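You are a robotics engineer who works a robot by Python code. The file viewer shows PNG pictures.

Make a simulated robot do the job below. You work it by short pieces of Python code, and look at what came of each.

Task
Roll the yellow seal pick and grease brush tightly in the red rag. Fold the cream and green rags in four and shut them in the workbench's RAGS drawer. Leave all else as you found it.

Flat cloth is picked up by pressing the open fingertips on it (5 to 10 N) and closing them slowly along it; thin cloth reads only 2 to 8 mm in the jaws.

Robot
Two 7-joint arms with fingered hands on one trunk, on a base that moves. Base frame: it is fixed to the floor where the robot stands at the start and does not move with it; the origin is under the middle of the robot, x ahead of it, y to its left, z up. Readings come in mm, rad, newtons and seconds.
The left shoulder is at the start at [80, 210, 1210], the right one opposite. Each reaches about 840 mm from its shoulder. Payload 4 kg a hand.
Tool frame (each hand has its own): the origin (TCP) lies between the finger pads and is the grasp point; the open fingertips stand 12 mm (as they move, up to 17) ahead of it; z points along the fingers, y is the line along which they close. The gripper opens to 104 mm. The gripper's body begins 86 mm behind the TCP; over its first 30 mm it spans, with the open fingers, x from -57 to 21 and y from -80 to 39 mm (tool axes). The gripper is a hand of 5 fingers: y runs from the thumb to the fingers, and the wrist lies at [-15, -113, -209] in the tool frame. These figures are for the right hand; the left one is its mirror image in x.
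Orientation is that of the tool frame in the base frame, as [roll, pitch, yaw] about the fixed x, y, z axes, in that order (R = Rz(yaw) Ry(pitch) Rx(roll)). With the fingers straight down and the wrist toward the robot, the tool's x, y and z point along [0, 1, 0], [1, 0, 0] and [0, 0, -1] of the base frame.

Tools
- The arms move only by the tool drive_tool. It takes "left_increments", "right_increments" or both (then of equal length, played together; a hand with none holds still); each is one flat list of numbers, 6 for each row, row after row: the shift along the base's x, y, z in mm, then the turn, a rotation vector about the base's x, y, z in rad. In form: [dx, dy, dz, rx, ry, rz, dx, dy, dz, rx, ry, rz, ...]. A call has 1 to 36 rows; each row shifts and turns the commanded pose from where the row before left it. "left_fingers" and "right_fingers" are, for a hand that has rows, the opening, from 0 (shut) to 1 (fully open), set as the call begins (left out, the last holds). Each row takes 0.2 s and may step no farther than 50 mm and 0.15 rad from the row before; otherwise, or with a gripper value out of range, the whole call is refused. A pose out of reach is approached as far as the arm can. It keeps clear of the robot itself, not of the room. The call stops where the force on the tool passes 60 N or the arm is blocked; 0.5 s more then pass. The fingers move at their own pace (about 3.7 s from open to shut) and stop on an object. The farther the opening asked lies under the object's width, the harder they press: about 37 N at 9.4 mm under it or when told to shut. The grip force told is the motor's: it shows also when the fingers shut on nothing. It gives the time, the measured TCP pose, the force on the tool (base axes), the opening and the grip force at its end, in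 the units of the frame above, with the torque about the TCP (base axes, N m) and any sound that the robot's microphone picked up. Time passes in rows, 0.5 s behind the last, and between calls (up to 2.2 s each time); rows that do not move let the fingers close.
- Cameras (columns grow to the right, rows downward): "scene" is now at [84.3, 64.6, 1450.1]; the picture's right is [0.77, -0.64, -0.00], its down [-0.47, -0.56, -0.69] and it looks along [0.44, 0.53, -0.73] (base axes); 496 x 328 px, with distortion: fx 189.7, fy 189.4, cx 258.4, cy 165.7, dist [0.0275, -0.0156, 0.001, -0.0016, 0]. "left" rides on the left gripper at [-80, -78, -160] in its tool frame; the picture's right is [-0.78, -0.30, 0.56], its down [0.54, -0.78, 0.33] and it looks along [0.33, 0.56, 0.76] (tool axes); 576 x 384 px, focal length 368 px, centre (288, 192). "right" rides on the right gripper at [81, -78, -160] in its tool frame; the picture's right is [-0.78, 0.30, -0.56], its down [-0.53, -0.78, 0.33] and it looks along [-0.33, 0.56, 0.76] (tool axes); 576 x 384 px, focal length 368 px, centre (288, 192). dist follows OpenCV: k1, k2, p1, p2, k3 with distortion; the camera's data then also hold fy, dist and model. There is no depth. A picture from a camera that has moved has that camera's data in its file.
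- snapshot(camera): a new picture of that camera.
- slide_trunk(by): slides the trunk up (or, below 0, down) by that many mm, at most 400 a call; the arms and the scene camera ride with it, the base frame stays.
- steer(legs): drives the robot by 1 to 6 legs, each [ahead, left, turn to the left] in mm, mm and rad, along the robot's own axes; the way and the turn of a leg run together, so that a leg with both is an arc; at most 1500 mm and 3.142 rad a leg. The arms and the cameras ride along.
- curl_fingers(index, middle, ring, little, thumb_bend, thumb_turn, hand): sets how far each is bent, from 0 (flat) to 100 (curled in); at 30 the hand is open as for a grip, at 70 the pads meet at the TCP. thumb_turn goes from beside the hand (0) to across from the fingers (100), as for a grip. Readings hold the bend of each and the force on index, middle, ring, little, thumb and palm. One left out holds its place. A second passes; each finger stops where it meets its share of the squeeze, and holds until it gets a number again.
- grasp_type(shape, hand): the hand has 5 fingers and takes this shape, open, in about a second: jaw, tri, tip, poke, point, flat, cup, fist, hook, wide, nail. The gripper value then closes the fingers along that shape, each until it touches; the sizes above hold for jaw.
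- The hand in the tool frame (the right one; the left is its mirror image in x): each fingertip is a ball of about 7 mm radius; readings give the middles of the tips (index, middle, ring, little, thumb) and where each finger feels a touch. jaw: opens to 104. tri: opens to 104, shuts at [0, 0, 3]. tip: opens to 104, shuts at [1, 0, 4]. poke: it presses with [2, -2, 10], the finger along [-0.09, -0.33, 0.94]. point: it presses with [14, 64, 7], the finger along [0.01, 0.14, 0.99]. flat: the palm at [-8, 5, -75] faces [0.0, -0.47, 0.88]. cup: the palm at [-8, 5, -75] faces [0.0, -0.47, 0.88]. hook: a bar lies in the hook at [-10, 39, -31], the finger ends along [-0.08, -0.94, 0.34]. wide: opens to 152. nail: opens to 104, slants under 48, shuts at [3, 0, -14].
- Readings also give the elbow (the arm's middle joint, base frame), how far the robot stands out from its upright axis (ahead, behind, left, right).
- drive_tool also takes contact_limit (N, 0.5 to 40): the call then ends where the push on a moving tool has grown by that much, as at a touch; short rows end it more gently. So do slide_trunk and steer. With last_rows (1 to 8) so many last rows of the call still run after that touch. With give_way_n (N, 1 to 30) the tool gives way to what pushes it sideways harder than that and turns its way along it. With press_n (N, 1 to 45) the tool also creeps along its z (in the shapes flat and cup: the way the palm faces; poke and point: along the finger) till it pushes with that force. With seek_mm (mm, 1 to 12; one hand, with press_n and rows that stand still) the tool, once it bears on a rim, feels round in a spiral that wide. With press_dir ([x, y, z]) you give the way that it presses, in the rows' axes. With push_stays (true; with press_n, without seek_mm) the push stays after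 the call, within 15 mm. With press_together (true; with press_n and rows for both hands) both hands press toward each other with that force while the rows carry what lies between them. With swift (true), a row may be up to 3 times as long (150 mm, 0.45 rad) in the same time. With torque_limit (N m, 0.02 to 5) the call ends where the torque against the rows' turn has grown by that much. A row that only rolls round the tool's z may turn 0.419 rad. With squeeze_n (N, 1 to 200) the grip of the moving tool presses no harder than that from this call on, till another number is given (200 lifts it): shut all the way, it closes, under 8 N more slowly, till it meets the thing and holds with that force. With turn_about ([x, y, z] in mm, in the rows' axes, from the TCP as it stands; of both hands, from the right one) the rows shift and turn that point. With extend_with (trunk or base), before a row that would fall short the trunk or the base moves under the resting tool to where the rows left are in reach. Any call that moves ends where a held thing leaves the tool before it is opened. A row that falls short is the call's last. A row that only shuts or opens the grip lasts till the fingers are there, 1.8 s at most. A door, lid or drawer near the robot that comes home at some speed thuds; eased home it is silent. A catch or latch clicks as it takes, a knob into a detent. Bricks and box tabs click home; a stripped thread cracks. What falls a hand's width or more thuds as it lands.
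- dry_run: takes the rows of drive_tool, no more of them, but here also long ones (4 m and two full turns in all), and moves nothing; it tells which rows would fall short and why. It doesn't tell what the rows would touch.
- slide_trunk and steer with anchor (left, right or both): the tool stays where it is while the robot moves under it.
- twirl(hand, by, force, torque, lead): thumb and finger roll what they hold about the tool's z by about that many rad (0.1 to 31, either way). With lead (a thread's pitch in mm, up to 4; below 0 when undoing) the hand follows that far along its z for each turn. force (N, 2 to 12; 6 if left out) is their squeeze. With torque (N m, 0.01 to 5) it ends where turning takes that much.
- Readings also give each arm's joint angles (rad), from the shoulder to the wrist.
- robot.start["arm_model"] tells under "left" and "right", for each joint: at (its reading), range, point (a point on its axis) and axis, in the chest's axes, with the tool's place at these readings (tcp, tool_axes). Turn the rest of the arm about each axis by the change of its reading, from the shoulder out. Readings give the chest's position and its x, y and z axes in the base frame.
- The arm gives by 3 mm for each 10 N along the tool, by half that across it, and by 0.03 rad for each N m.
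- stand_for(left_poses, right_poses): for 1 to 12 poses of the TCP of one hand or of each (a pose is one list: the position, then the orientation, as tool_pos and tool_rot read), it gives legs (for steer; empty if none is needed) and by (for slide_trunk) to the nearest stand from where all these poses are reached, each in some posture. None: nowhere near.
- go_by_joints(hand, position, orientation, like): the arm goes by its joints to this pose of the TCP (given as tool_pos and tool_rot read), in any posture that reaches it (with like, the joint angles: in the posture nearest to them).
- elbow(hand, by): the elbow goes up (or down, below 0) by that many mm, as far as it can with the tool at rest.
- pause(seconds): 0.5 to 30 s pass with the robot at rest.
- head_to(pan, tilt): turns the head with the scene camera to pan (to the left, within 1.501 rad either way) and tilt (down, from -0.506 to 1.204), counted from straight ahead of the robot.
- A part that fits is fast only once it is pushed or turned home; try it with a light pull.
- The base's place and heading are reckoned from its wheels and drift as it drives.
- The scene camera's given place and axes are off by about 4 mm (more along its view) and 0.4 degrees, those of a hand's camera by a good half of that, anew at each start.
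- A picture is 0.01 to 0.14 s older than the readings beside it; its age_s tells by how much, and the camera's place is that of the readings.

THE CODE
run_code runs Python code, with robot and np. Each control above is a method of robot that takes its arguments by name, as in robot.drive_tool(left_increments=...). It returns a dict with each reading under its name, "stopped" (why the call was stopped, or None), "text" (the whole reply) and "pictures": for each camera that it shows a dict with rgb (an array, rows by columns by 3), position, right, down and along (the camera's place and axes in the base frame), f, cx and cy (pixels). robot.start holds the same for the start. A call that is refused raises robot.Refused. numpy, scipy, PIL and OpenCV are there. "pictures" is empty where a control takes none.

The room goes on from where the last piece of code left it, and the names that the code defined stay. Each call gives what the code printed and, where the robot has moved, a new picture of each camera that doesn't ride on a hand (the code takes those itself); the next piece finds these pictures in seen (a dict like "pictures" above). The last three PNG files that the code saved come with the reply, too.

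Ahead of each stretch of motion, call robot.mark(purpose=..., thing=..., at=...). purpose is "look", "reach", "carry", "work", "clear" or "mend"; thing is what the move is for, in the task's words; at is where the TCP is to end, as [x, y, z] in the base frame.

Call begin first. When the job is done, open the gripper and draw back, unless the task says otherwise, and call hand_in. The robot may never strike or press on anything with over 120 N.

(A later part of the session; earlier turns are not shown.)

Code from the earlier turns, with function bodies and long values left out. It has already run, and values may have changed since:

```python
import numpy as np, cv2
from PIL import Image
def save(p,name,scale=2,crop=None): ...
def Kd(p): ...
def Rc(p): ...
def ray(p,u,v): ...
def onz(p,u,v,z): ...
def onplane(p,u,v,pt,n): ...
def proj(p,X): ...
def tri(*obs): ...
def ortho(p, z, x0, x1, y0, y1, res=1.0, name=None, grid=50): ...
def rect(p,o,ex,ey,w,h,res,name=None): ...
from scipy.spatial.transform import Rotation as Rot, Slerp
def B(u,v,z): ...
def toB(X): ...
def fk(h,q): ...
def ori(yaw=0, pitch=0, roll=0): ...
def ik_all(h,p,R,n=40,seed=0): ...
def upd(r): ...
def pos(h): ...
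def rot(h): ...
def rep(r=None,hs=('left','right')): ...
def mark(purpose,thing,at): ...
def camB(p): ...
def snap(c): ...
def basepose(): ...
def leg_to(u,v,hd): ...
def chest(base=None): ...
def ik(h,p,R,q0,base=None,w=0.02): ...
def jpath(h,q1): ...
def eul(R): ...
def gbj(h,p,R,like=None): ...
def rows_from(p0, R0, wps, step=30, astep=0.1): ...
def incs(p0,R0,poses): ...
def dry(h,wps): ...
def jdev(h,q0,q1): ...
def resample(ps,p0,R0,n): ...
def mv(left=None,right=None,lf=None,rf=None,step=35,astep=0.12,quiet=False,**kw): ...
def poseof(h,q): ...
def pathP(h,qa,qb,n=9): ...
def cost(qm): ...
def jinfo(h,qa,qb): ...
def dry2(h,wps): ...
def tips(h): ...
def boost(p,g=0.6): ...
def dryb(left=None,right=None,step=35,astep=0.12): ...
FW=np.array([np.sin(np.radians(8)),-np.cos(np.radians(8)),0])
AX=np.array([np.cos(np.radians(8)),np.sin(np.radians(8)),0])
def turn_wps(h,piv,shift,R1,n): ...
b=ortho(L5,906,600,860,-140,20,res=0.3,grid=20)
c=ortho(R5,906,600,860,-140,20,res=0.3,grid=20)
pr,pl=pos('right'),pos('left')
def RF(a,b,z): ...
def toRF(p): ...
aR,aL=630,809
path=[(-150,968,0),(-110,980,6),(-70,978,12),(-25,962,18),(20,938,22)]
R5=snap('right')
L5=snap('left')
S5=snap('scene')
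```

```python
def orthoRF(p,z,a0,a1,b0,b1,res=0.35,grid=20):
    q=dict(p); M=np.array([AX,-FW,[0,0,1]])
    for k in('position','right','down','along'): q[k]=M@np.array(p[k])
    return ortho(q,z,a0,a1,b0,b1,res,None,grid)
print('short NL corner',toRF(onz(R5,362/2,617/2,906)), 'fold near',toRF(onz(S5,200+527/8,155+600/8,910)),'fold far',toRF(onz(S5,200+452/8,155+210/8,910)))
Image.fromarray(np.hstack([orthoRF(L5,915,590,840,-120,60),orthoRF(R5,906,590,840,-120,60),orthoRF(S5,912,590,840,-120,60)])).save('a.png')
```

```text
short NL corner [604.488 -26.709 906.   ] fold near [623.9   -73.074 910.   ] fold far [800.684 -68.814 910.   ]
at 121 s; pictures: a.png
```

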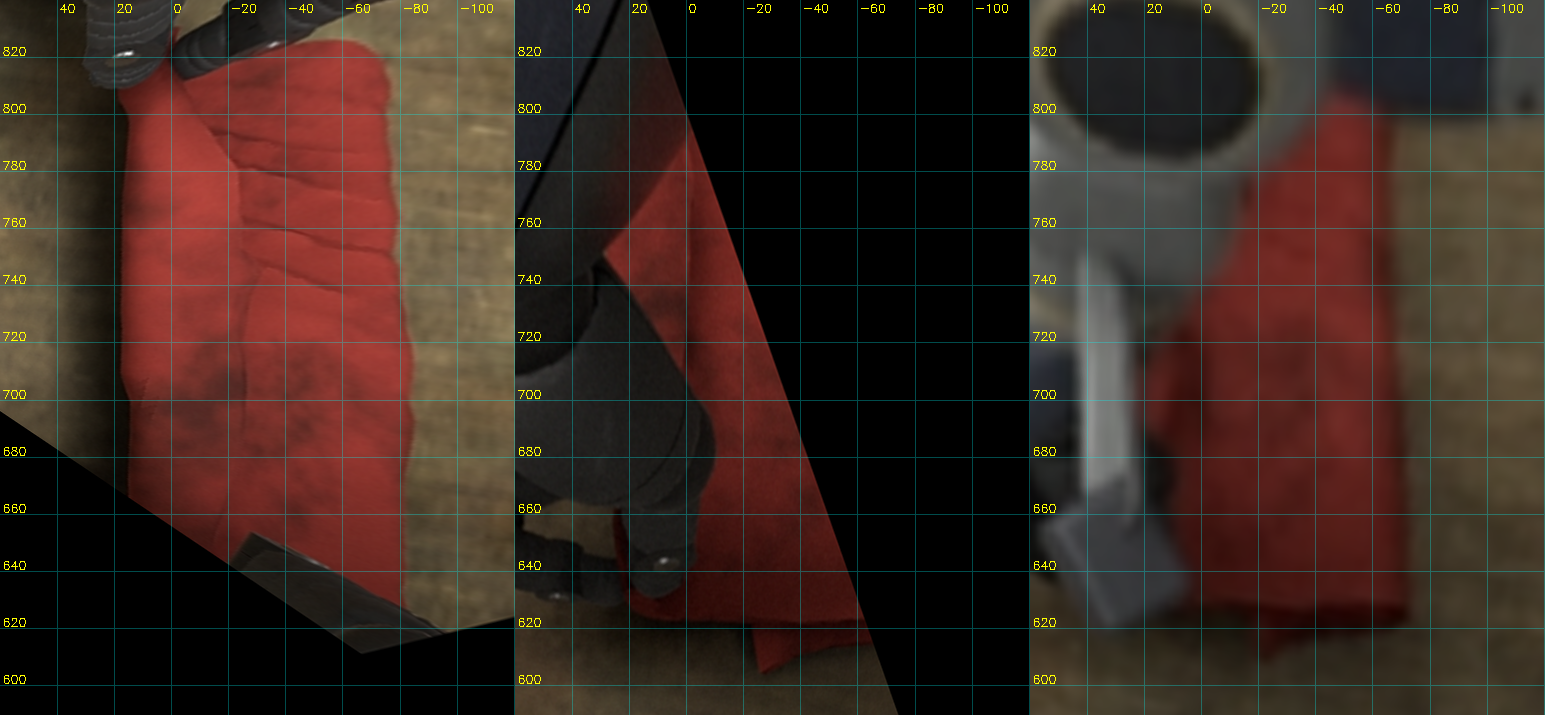

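```python
mark('work','red rag',RF(aR,29,921))
r=mv(right=[(RF(aR,29,921),ori(97,-25),3)],left=[(RF(aL,35,921),ori(-82,25),3)])
mark('clear','red rag',RF(aR,40,960))
r=mv(right=[(None,None,3),(RF(aR,44,934),None,2),(RF(aR,40,962),ori(98,-10),3),(RF(aR+2,-35,955),ori(98,0),4)],left=[(None,None,3),(RF(aL,50,934),None,2),(RF(aL,45,962),ori(-82,10),3),(RF(aL-5,-30,955),ori(-82,0),4)],lf=22/104,rf=22/104)
R5=snap('right'); L5=snap('left'); S5=snap('scene')
save(boost(R5,0.7),'r.png',2); save(L5,'l.png',2)
Image.fromarray(np.hstack([orthoRF(L5,910,590,840,-110,90),orthoRF(boost(R5,0.7),908,590,840,-110,90),orthoRF(S5,910,590,840,-110,90)])).save('a.png')
```

```text
left p [796.5 146.5 921. ] z [ 0.06 -0.42 -0.91] y [ 0.12 -0.9   0.42] F [-2.2  1.   2.2] w 0.0 gf 11.6 ff [0.1, 0.0, 0.0, 0.1, 0.0, 0.0] elb [ 505.  446. 1027.] q [ 0.91  0.94 -1.3   1.35  1.9  -1.21 -1.27]
right p [620.1 115.6 921.5] z [ 0.06 -0.42 -0.9 ] y [-0.11  0.9  -0.43] F [ 2.1 -1.6  2.2] w 7.6 gf 12.3 ff [0.0, 0.1, 0.0, 0.0, 0.1, 0.1] elb [ 674. -191. 1216.] q [-0.02  1.58 -1.76  1.63  1.57 -1.18 -0.05]
  > left joints allow a turn about the tool's z of: [2.094, -3.665]
  > right joints allow a turn about the tool's z of: [2.967, -1.92]
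left p [799.8  82.4 954.9] z [ 0. -0. -1.] y [ 0.14 -0.99  0.  ] F [-0.1  2.4  0.8] w 23.8 gf 0.1 ff [0.0, 0.0, 0.0, 0.0, 0.0, 0.1] elb [ 600.  422. 1124.] q [ 0.6   1.29 -1.4   1.43  1.67 -1.17 -0.7 ]
right p [630.7  53.5 954.6] z [-0.01  0.   -1.  ] y [-0.14  0.99  0.  ] F [0.5 1.4 0.7] w 19.6 gf 0.1 ff [0.0, 0.0, 0.1, 0.0, 0.1, 0.1] elb [ 612. -354. 1166.] q [ 0.58  1.42 -1.64  1.92  1.67 -0.96 -0.45]
  > left joints allow a turn about the tool's z of: [2.269, -3.491]
  > right joints allow a turn about the tool's z of: [2.793, -2.967]
at 126 s; pictures: scene, r.png, l.png, a.png
```

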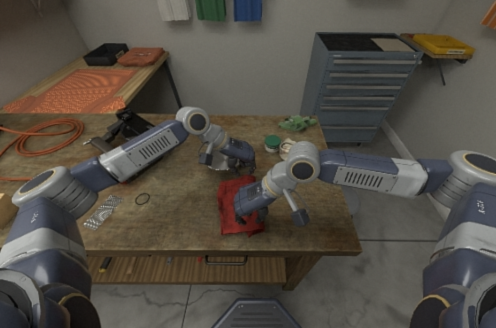

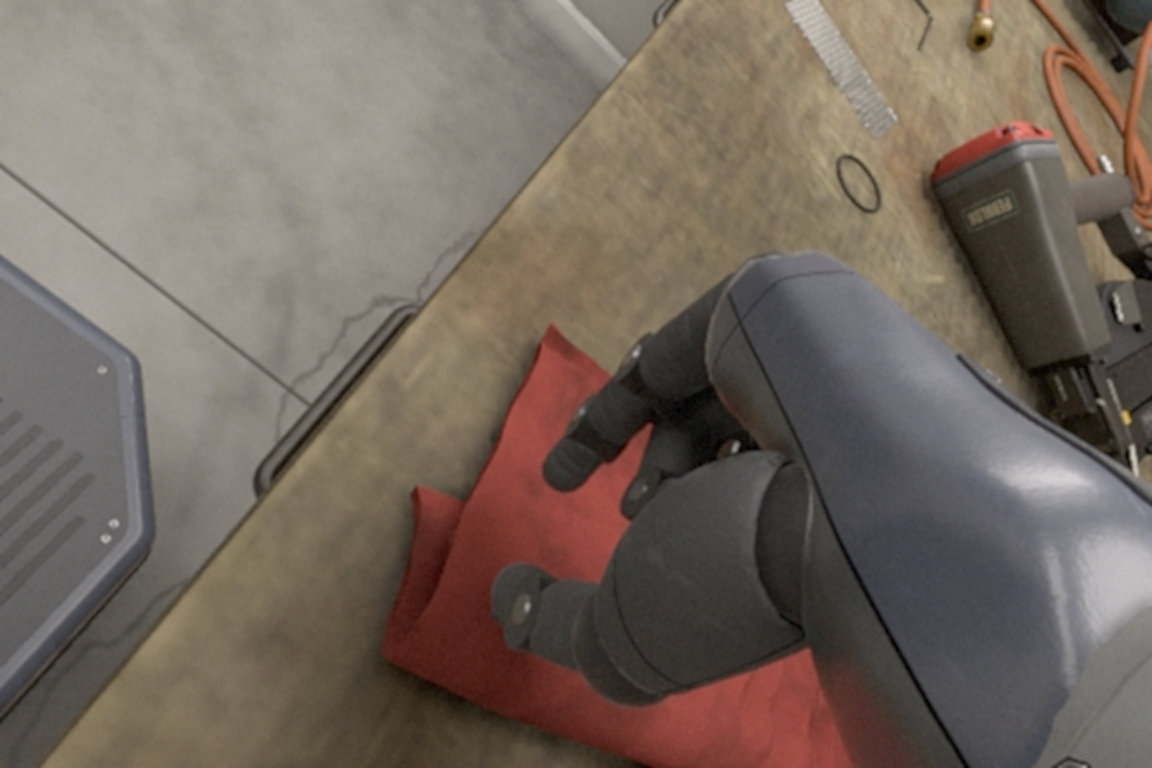

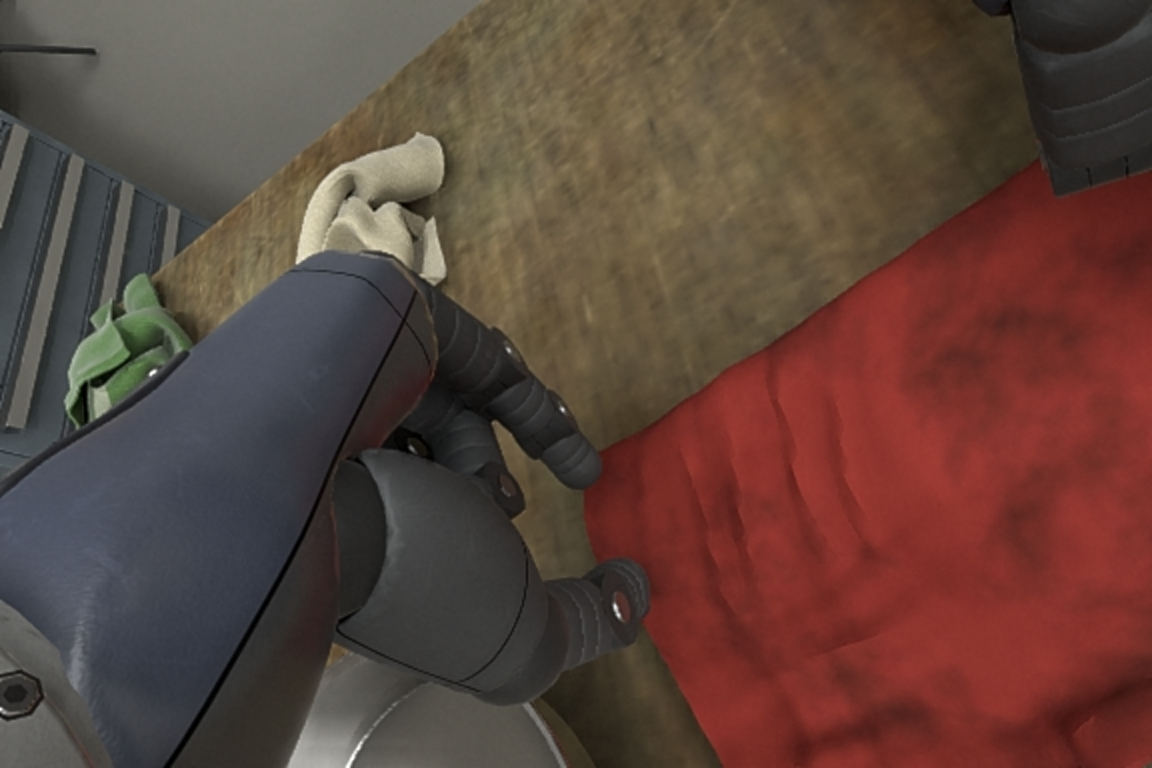

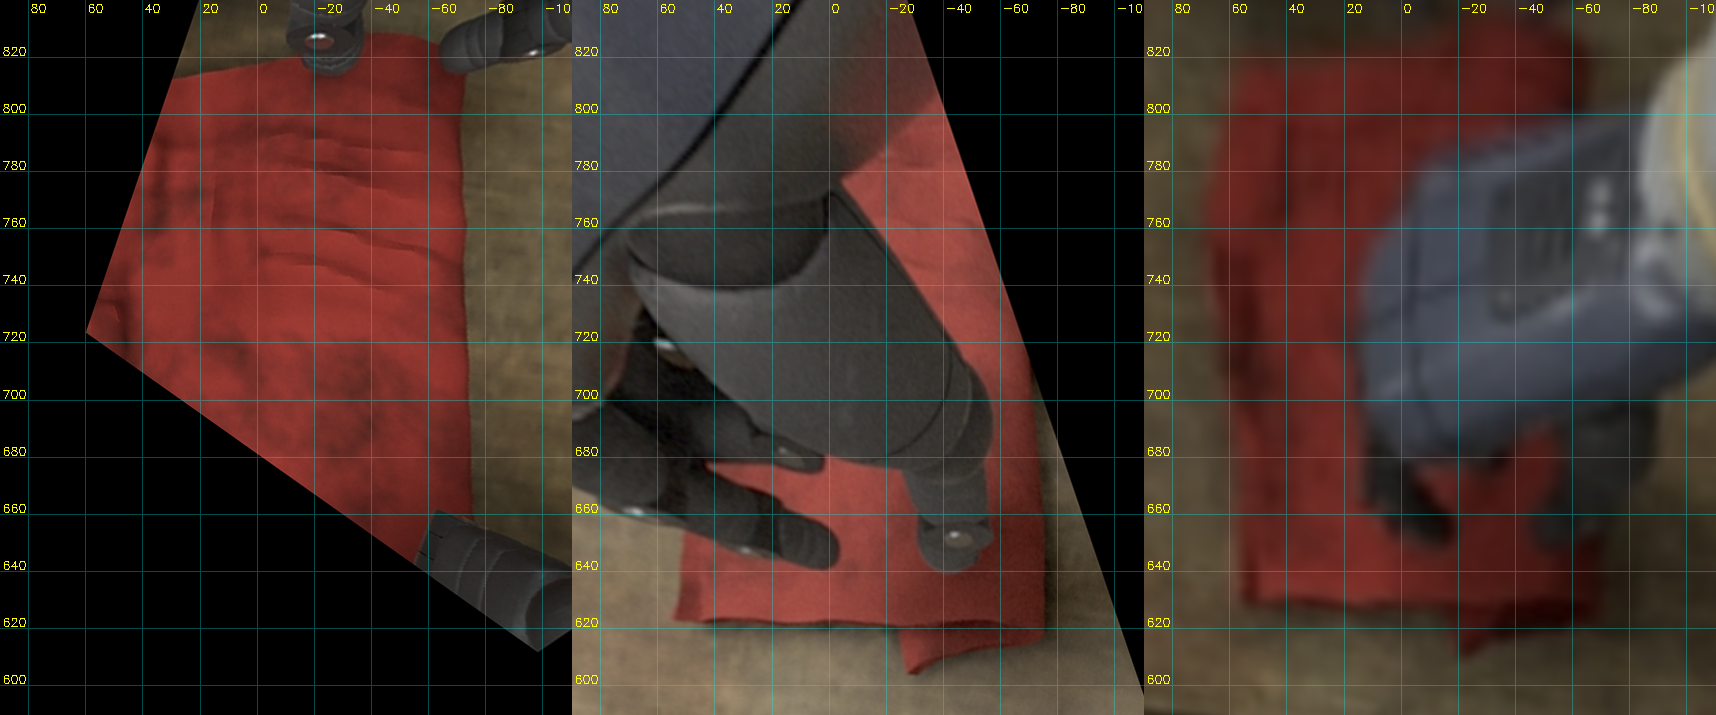

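```python
mark('reach','red rag',RF(628,-37,915))
r=mv(right=[(RF(628,-37,935),ori(98,0),3),(RF(628,-37,918),None,4)],left=[(RF(788,-28,935),ori(-82,0),3),(RF(788,-28,918),None,4)],lf=38/104,rf=27/104)
print([toRF(t).round(1) for t in tips('right')[[0,4]]],[toRF(t).round(1) for t in tips('left')[[0,4]]])
r=mv(right=[(None,None,5)],left=[(None,None,5)],press_n=6)
print([toRF(t).round(1) for t in tips('right')[[0,4]]],[toRF(t).round(1) for t in tips('left')[[0,4]]])
R5=snap('right'); L5=snap('left')
save(boost(R5,0.7),'r.png',2); save(L5,'l.png',2)
```

```text
left p [784.4  81.6 918.5] z [ 0.  0. -1.] y [ 0.14 -0.99 -0.  ] F [-1.2 -0.2  4.2] w 38.8 gf 0.1 ff [0.0, 0.1, 0.0, 0.0, 0.0, 0.0] elb [ 588.  425. 1102.] q [ 0.63  1.21 -1.46  1.47  1.6  -1.12 -0.7 ]
right p [627.1  50.  918.3] z [ 0. -0. -1.] y [-0.14  0.99 -0.  ] F [-0.2  1.6  4.7] w 26.4 gf 0.0 ff [0.1, 0.1, 0.0, 0.1, 0.0, 0.0] elb [ 606. -356. 1145.] q [ 0.6   1.34 -1.73  1.91  1.58 -0.91 -0.48]
  > left joints allow a turn about the tool's z of: [2.269, -1.92]
  > right joints allow a turn about the tool's z of: [2.793, -2.967]
[array([628.3, -17.6, 914.4]), array([629. , -58.7, 916.6])] [array([788.6, -53.9, 914.7]), array([788.6,  -1.3, 915.7])]
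left p [784.7  81.7 917.7] z [ 0.  0. -1.] y [ 0.14 -0.99 -0.  ] F [-0.2  1.   5.3] w 38.6 gf 0.1 ff [0.1, 0.0, 0.1, 0.1, 0.0, 0.0] elb [ 588.  425. 1101.] q [ 0.63  1.21 -1.46  1.47  1.6  -1.12 -0.7 ]
right p [626.9  50.6 917.3] z [ 0. -0. -1.] y [-0.14  0.99 -0.  ] F [-1.   2.3  5.1] w 26.8 gf 0.0 ff [0.1, 0.0, 0.0, 0.0, 0.0, 0.1] elb [ 606. -356. 1144.] q [ 0.6   1.34 -1.73  1.91  1.58 -0.91 -0.48]
  > left joints allow a turn about the tool's z of: [2.269, -1.92]
  > right joints allow a turn about the tool's z of: [2.793, -2.967]
[array([627.8, -15.6, 912.8]), array([628.9, -59.9, 914.8])] [array([787.7, -54.2, 914.6]), array([788.9,  -1.3, 914.8])]
at 130 s; pictures: scene, r.png, l.png
```

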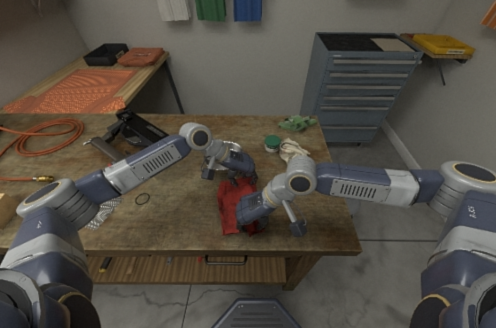

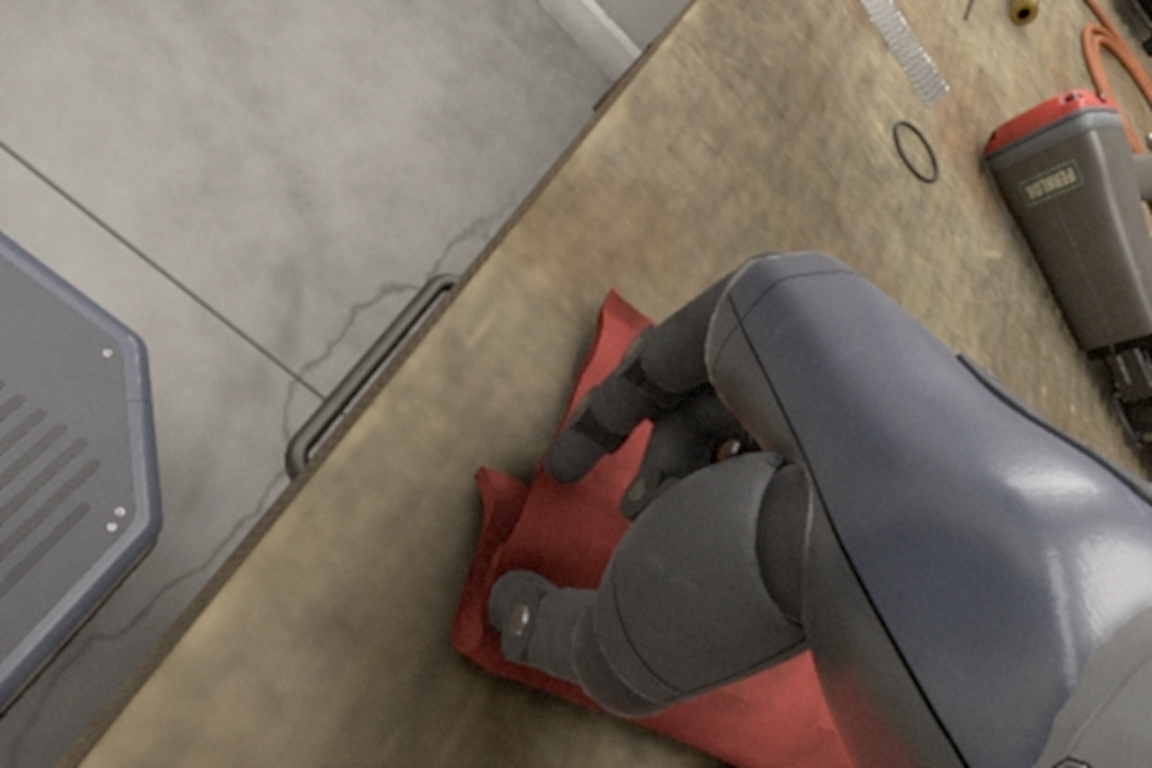

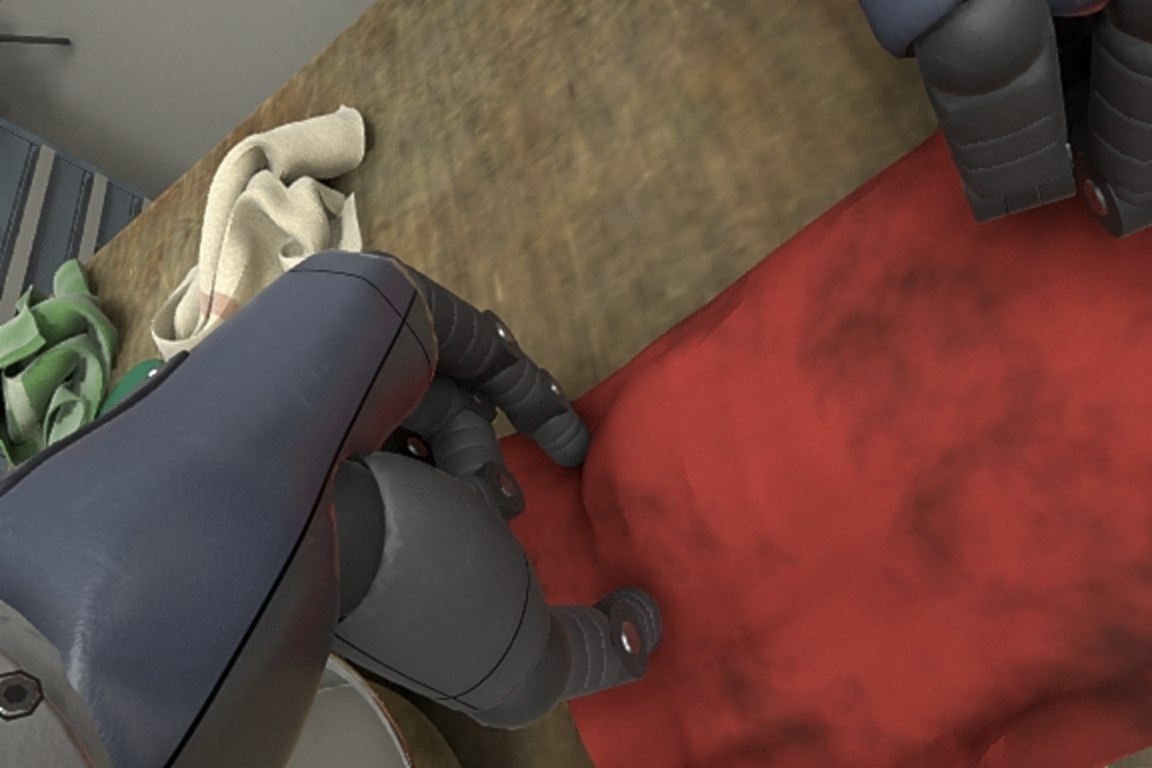

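```python
r=mv(right=[(None,None,9)],left=[(None,None,9)],press_n=7,lf=0,rf=0,squeeze_n=14)
R5=snap('right'); save(boost(R5,0.7),'r0.png',4,(170,130,400,384))
pr,pl=pos('right'),pos('left')
mark('work','red rag',pr+[0,0,22])
r=mv(right=[(pr+[0,0,22],None,5)],left=[(pl+[0,0,22],None,5)])
R5=snap('right'); L5=snap('left'); S5=snap('scene')
save(boost(R5,0.7),'r.png',4,(150,130,400,384)); save(L5,'l.png',2)
```

```text
left p [784.1  81.3 915.3] z [ 0.  0. -1.] y [ 0.14 -0.99 -0.  ] F [0.2 2.  6.9] w 14.0 gf 14.2 ff [0.1, 0.0, 0.1, 0.0, 0.0, 0.0] elb [ 588.  424. 1100.] q [ 0.63  1.2  -1.46  1.47  1.59 -1.12 -0.7 ]
right p [626.5  51.2 917.5] z [ 0. -0. -1.] y [-0.14  0.99 -0.  ] F [-1.2  2.8  7. ] w 1.6 gf 14.5 ff [0.0, 0.0, 0.0, 0.0, 0.1, 0.1] elb [ 606. -356. 1144.] q [ 0.59  1.34 -1.73  1.91  1.58 -0.9  -0.48]
  > left joints allow a turn about the tool's z of: [2.269, -1.92]
  > right joints allow a turn about the tool's z of: [2.793, -2.967]
left p [785.1  81.4 934.7] z [ 0.    0.01 -1.  ] y [ 0.14 -0.99 -0.01] F [-0.2  1.2  1.3] w 13.8 gf 13.8 ff [0.0, 0.0, 0.0, 0.0, 0.0, 0.0] elb [ 592.  425. 1108.] q [ 0.62  1.24 -1.43  1.48  1.61 -1.15 -0.68]
right p [627.1  50.4 937.1] z [ 0. -0. -1.] y [-0.14  0.99 -0.  ] F [ 0.9 -0.1  0.3] w 1.6 gf 14.1 ff [0.1, 0.1, 0.0, 0.0, 0.0, 0.1] elb [ 607. -356. 1153.] q [ 0.59  1.37 -1.68  1.93  1.61 -0.94 -0.46]
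  > left joints allow a turn about the tool's z of: [2.269, -1.92]
  > right joints allow a turn about the tool's z of: [2.793, -2.967]
at 135 s; pictures: scene, r0.png, r.png, l.png
```

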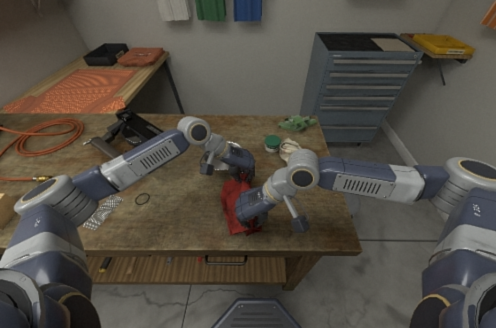

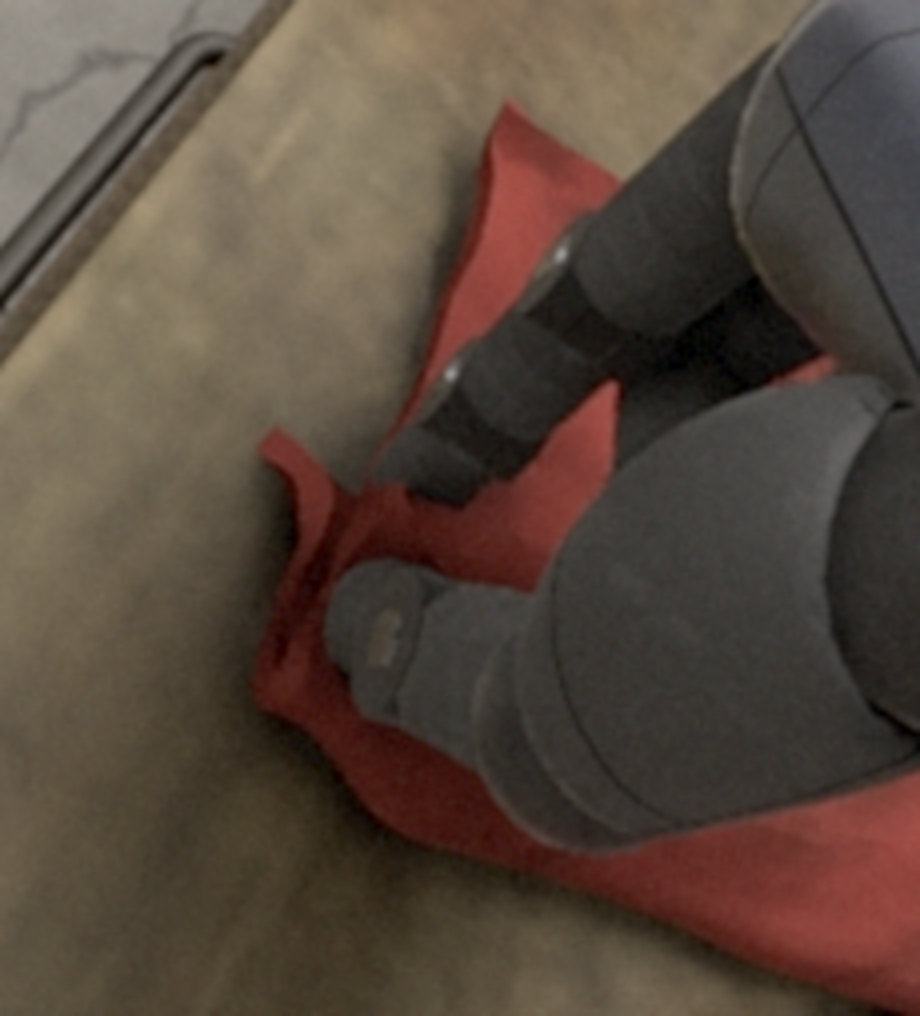

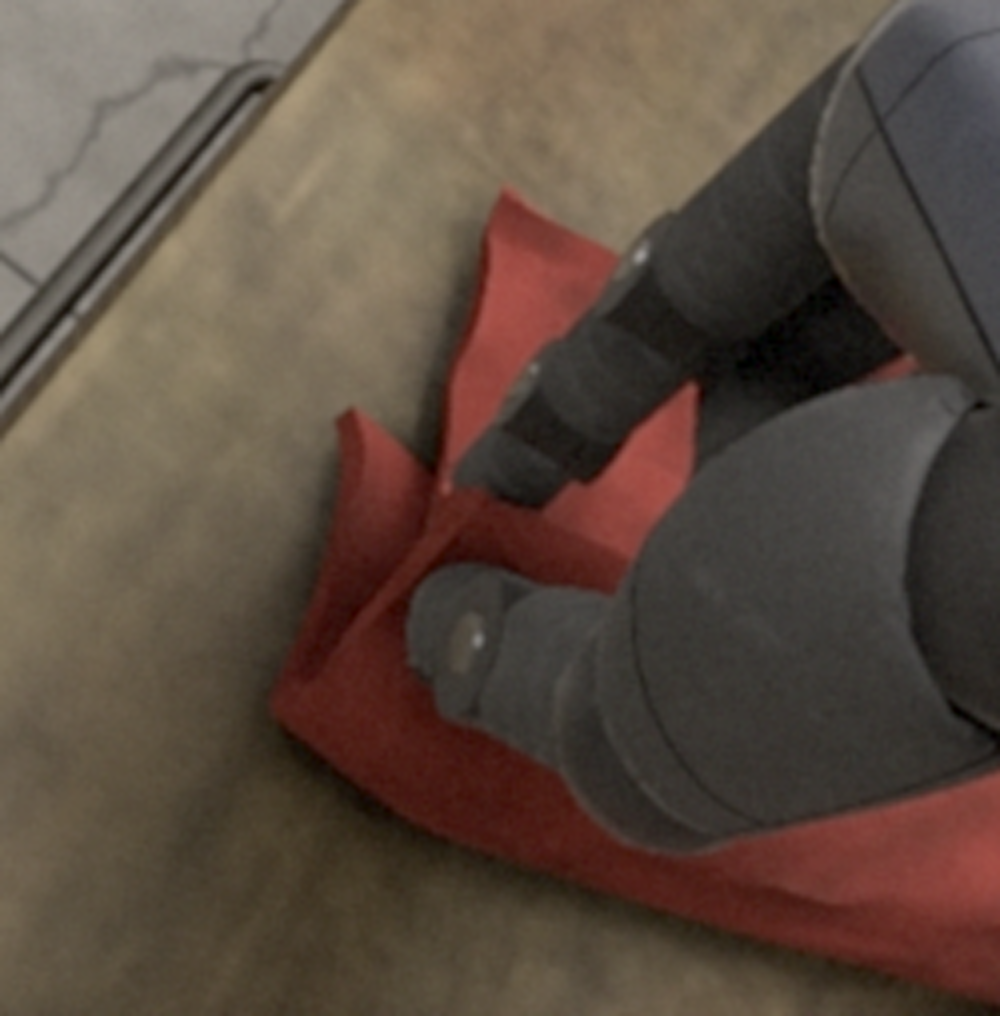

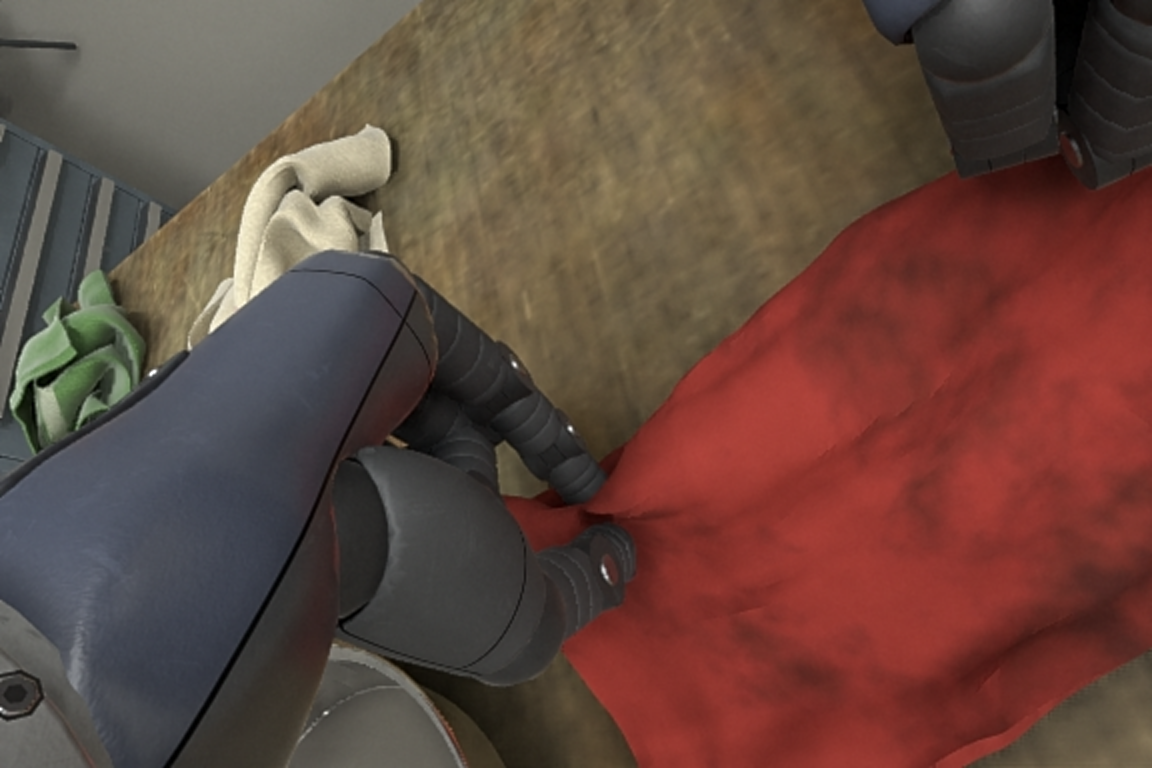

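```python
Ra=R5
pr,pl=pos('right'),pos('left')
mark('work','red rag',pr+[0,0,18])
r=mv(right=[(pr+[0,0,18],None,4)],left=[(pl+[0,0,20],None,4)])
R5=snap('right'); L5=snap('left'); S5=snap('scene')
save(boost(R5,0.7),'r.png',4,(150,130,400,384)); save(L5,'l.png',2); save(boost(S5),'s.png',8,(200,155,320,250))
```

```text
left p [784.3  81.9 954.5] z [ 0.  0. -1.] y [ 0.14 -0.99 -0.  ] F [ 0.4  1.9 -0.5] w 13.8 gf 14.2 ff [0.1, 0.0, 0.1, 0.0, 0.0, 0.0] elb [ 594.  426. 1117.] q [ 0.62  1.27 -1.4   1.5   1.62 -1.19 -0.65]
right p [626.6  50.9 955.4] z [ 0. -0. -1.] y [-0.14  0.99 -0.  ] F [-0.8 -0.1 -1. ] w 1.6 gf 14.0 ff [0.0, 0.1, 0.1, 0.1, 0.1, 0.0] elb [ 609. -356. 1160.] q [ 0.59  1.4  -1.63  1.94  1.65 -0.98 -0.44]
  > left joints allow a turn about the tool's z of: [2.269, -1.92]
  > right joints allow a turn about the tool's z of: [2.793, -2.967]
at 136 s; pictures: scene, r.png, l.png, s.png
```

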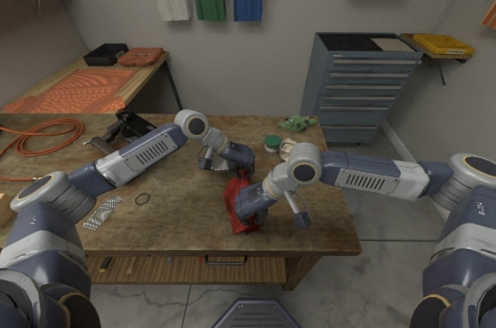

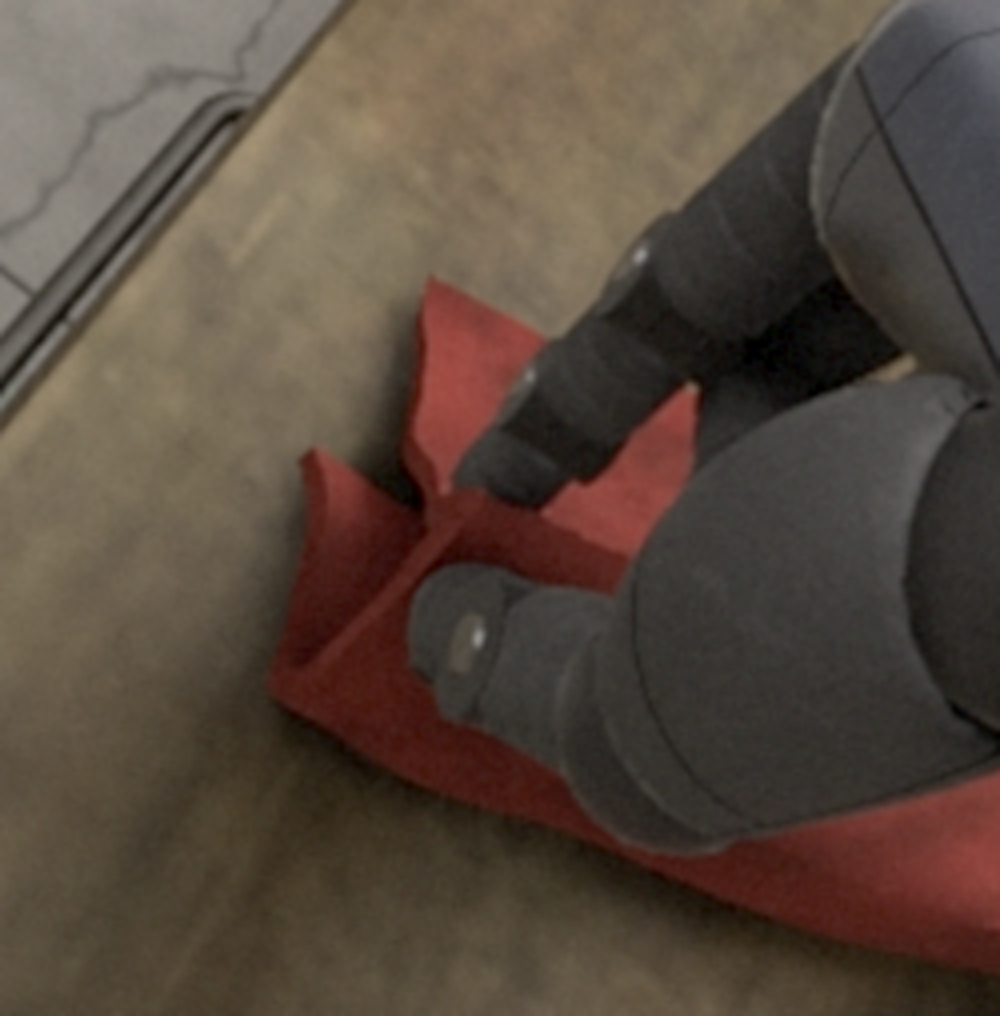

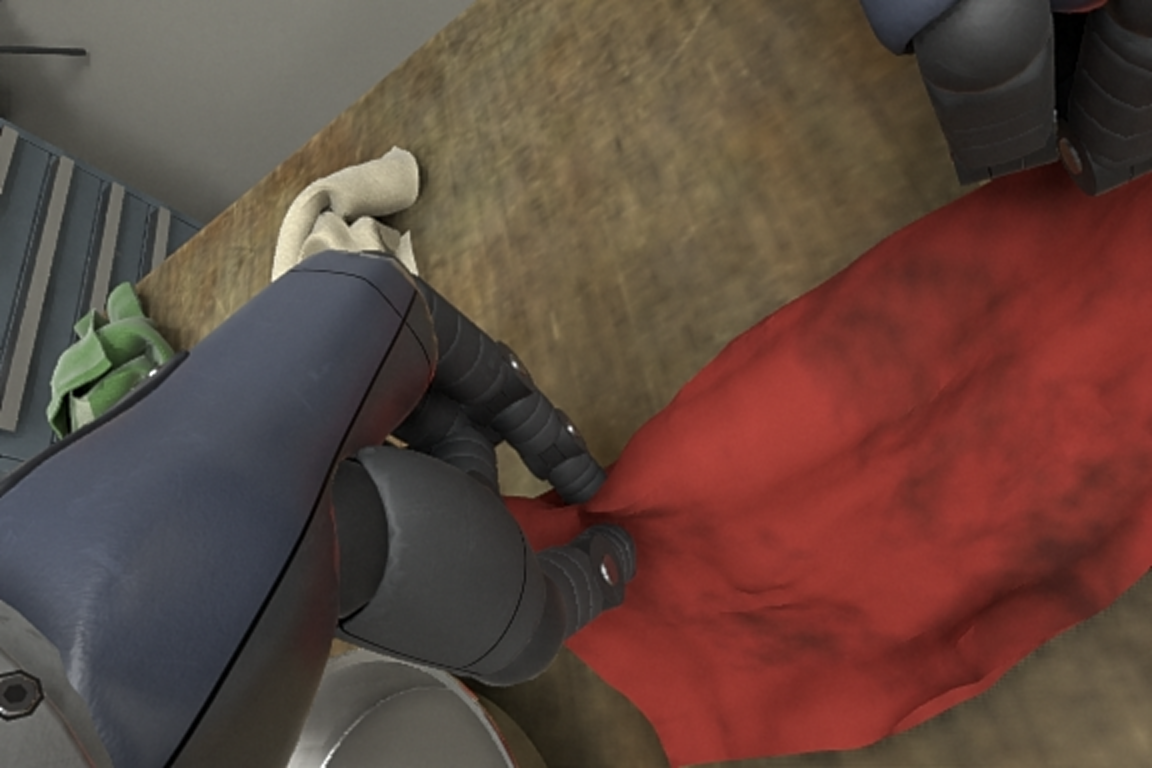

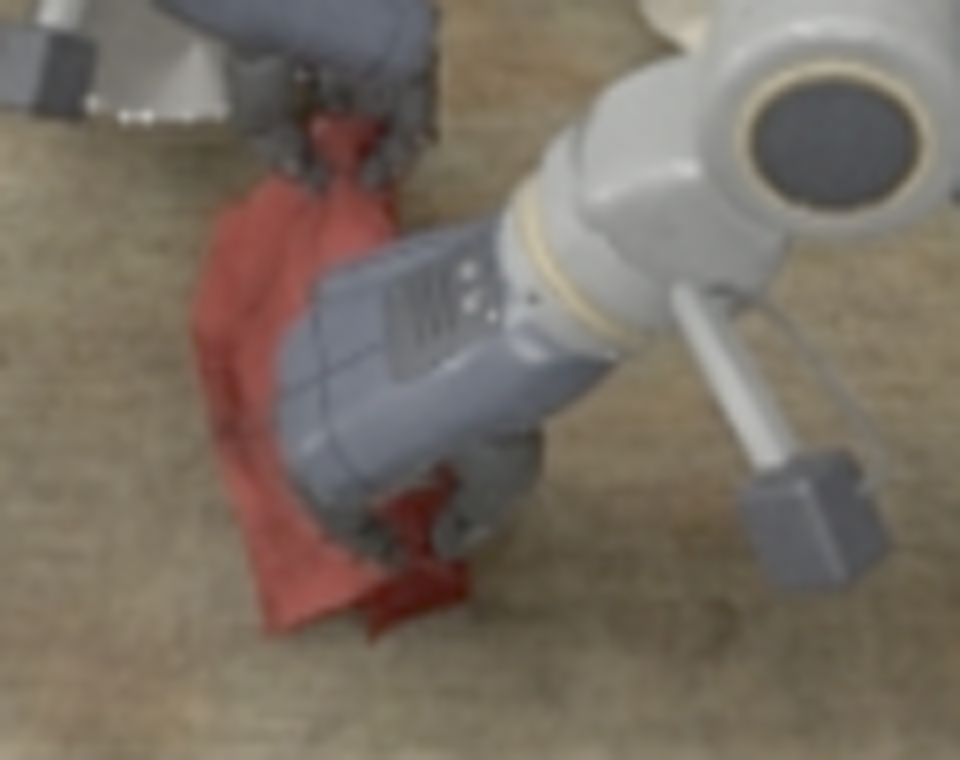

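```python
X,e=tri((R5,150+310/4,130+450/4),(S5,200+372/8,155+640/8)); print('short corner',toRF(X),e)
X,e=tri((R5,150+275/4,130+690/4),(S5,200+470/8,155+597/8)); print('fold tip',toRF(X),e)
X,e=tri((R5,150+430/4,130+278/4),(S5,200+268/8,155+634/8)); print('long corner',toRF(X),e)
for z in (905,910,915,920,925): print(z,toRF(onz(R5,150+310/4,130+450/4,z)).round(1),toRF(onz(Ra,150+350/4,130+410/4,z)).round(1))
save(boost(R5,0.5),'r.png',3)
```

```text
short corner [617.883 -17.463 898.6  ] [3.1, 3.1]
fold tip [628.616 -54.618 899.   ] [3.1, 3.1]
long corner [623.06   19.375 904.5  ] [3.0, 3.0]
905 [612.7 -21.3 905. ] [610.5 -21.2 905. ]
910 [611.2 -23.6 910. ] [608.9 -23.6 910. ]
915 [609.6 -25.8 915. ] [607.2 -26.1 915. ]
920 [608.1 -28.  920. ] [605.6 -28.5 920. ]
925 [606.5 -30.2 925. ] [603.9 -31.  925. ]
at 136 s; pictures: r.png
```

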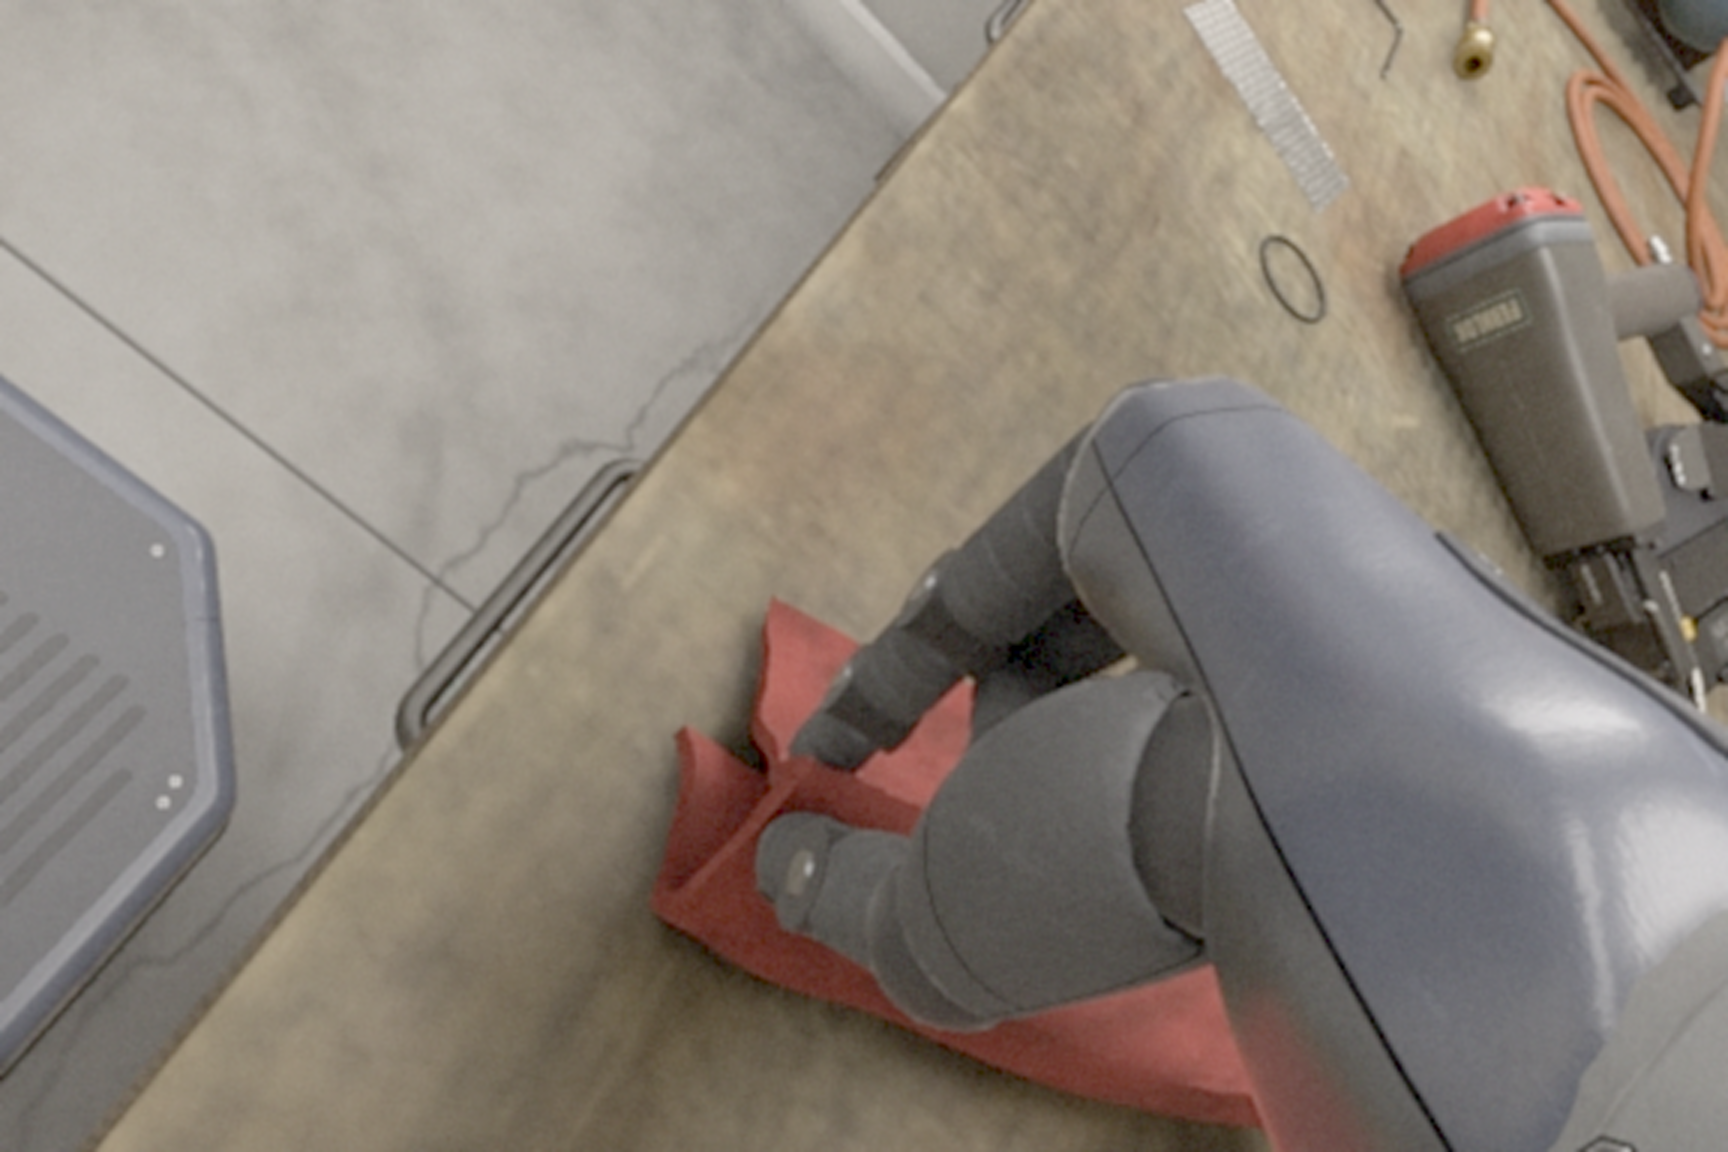

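```python
pr=pos('right')
Rl=Rot.from_rotvec(FW*np.radians(50)).as_matrix()@ori(98,-25)
print(Rl[:,2], pr+Rl@np.array([81,-78,-160]))
dryb(right=[(pr,Rl)])
mark('look','red rag',pr)
r=mv(right=[(pr,Rl)])
R5=snap('right'); save(boost(R5,0.5),'r.png',3)
```

```text
[ 0.746 -0.322 -0.583] [ 440.432   21.632 1007.75 ]
9 ['every row is in reach']
right p [627.   51.2 955.1] z [ 0.75 -0.32 -0.58] y [ 0.19  0.94 -0.27] F [ 0.9 -0.9 -0.4] w 0.0 gf 6.5 ff [0.1, 0.0, 0.0, 0.1, 0.0, 0.0] elb [ 674. -182. 1191.] q [-0.04  1.48 -1.99  2.25  0.41 -1.68  0.61]
  > right joints allow a turn about the tool's z of: [0.524, -3.316]
at 139 s; pictures: scene, r.png
```

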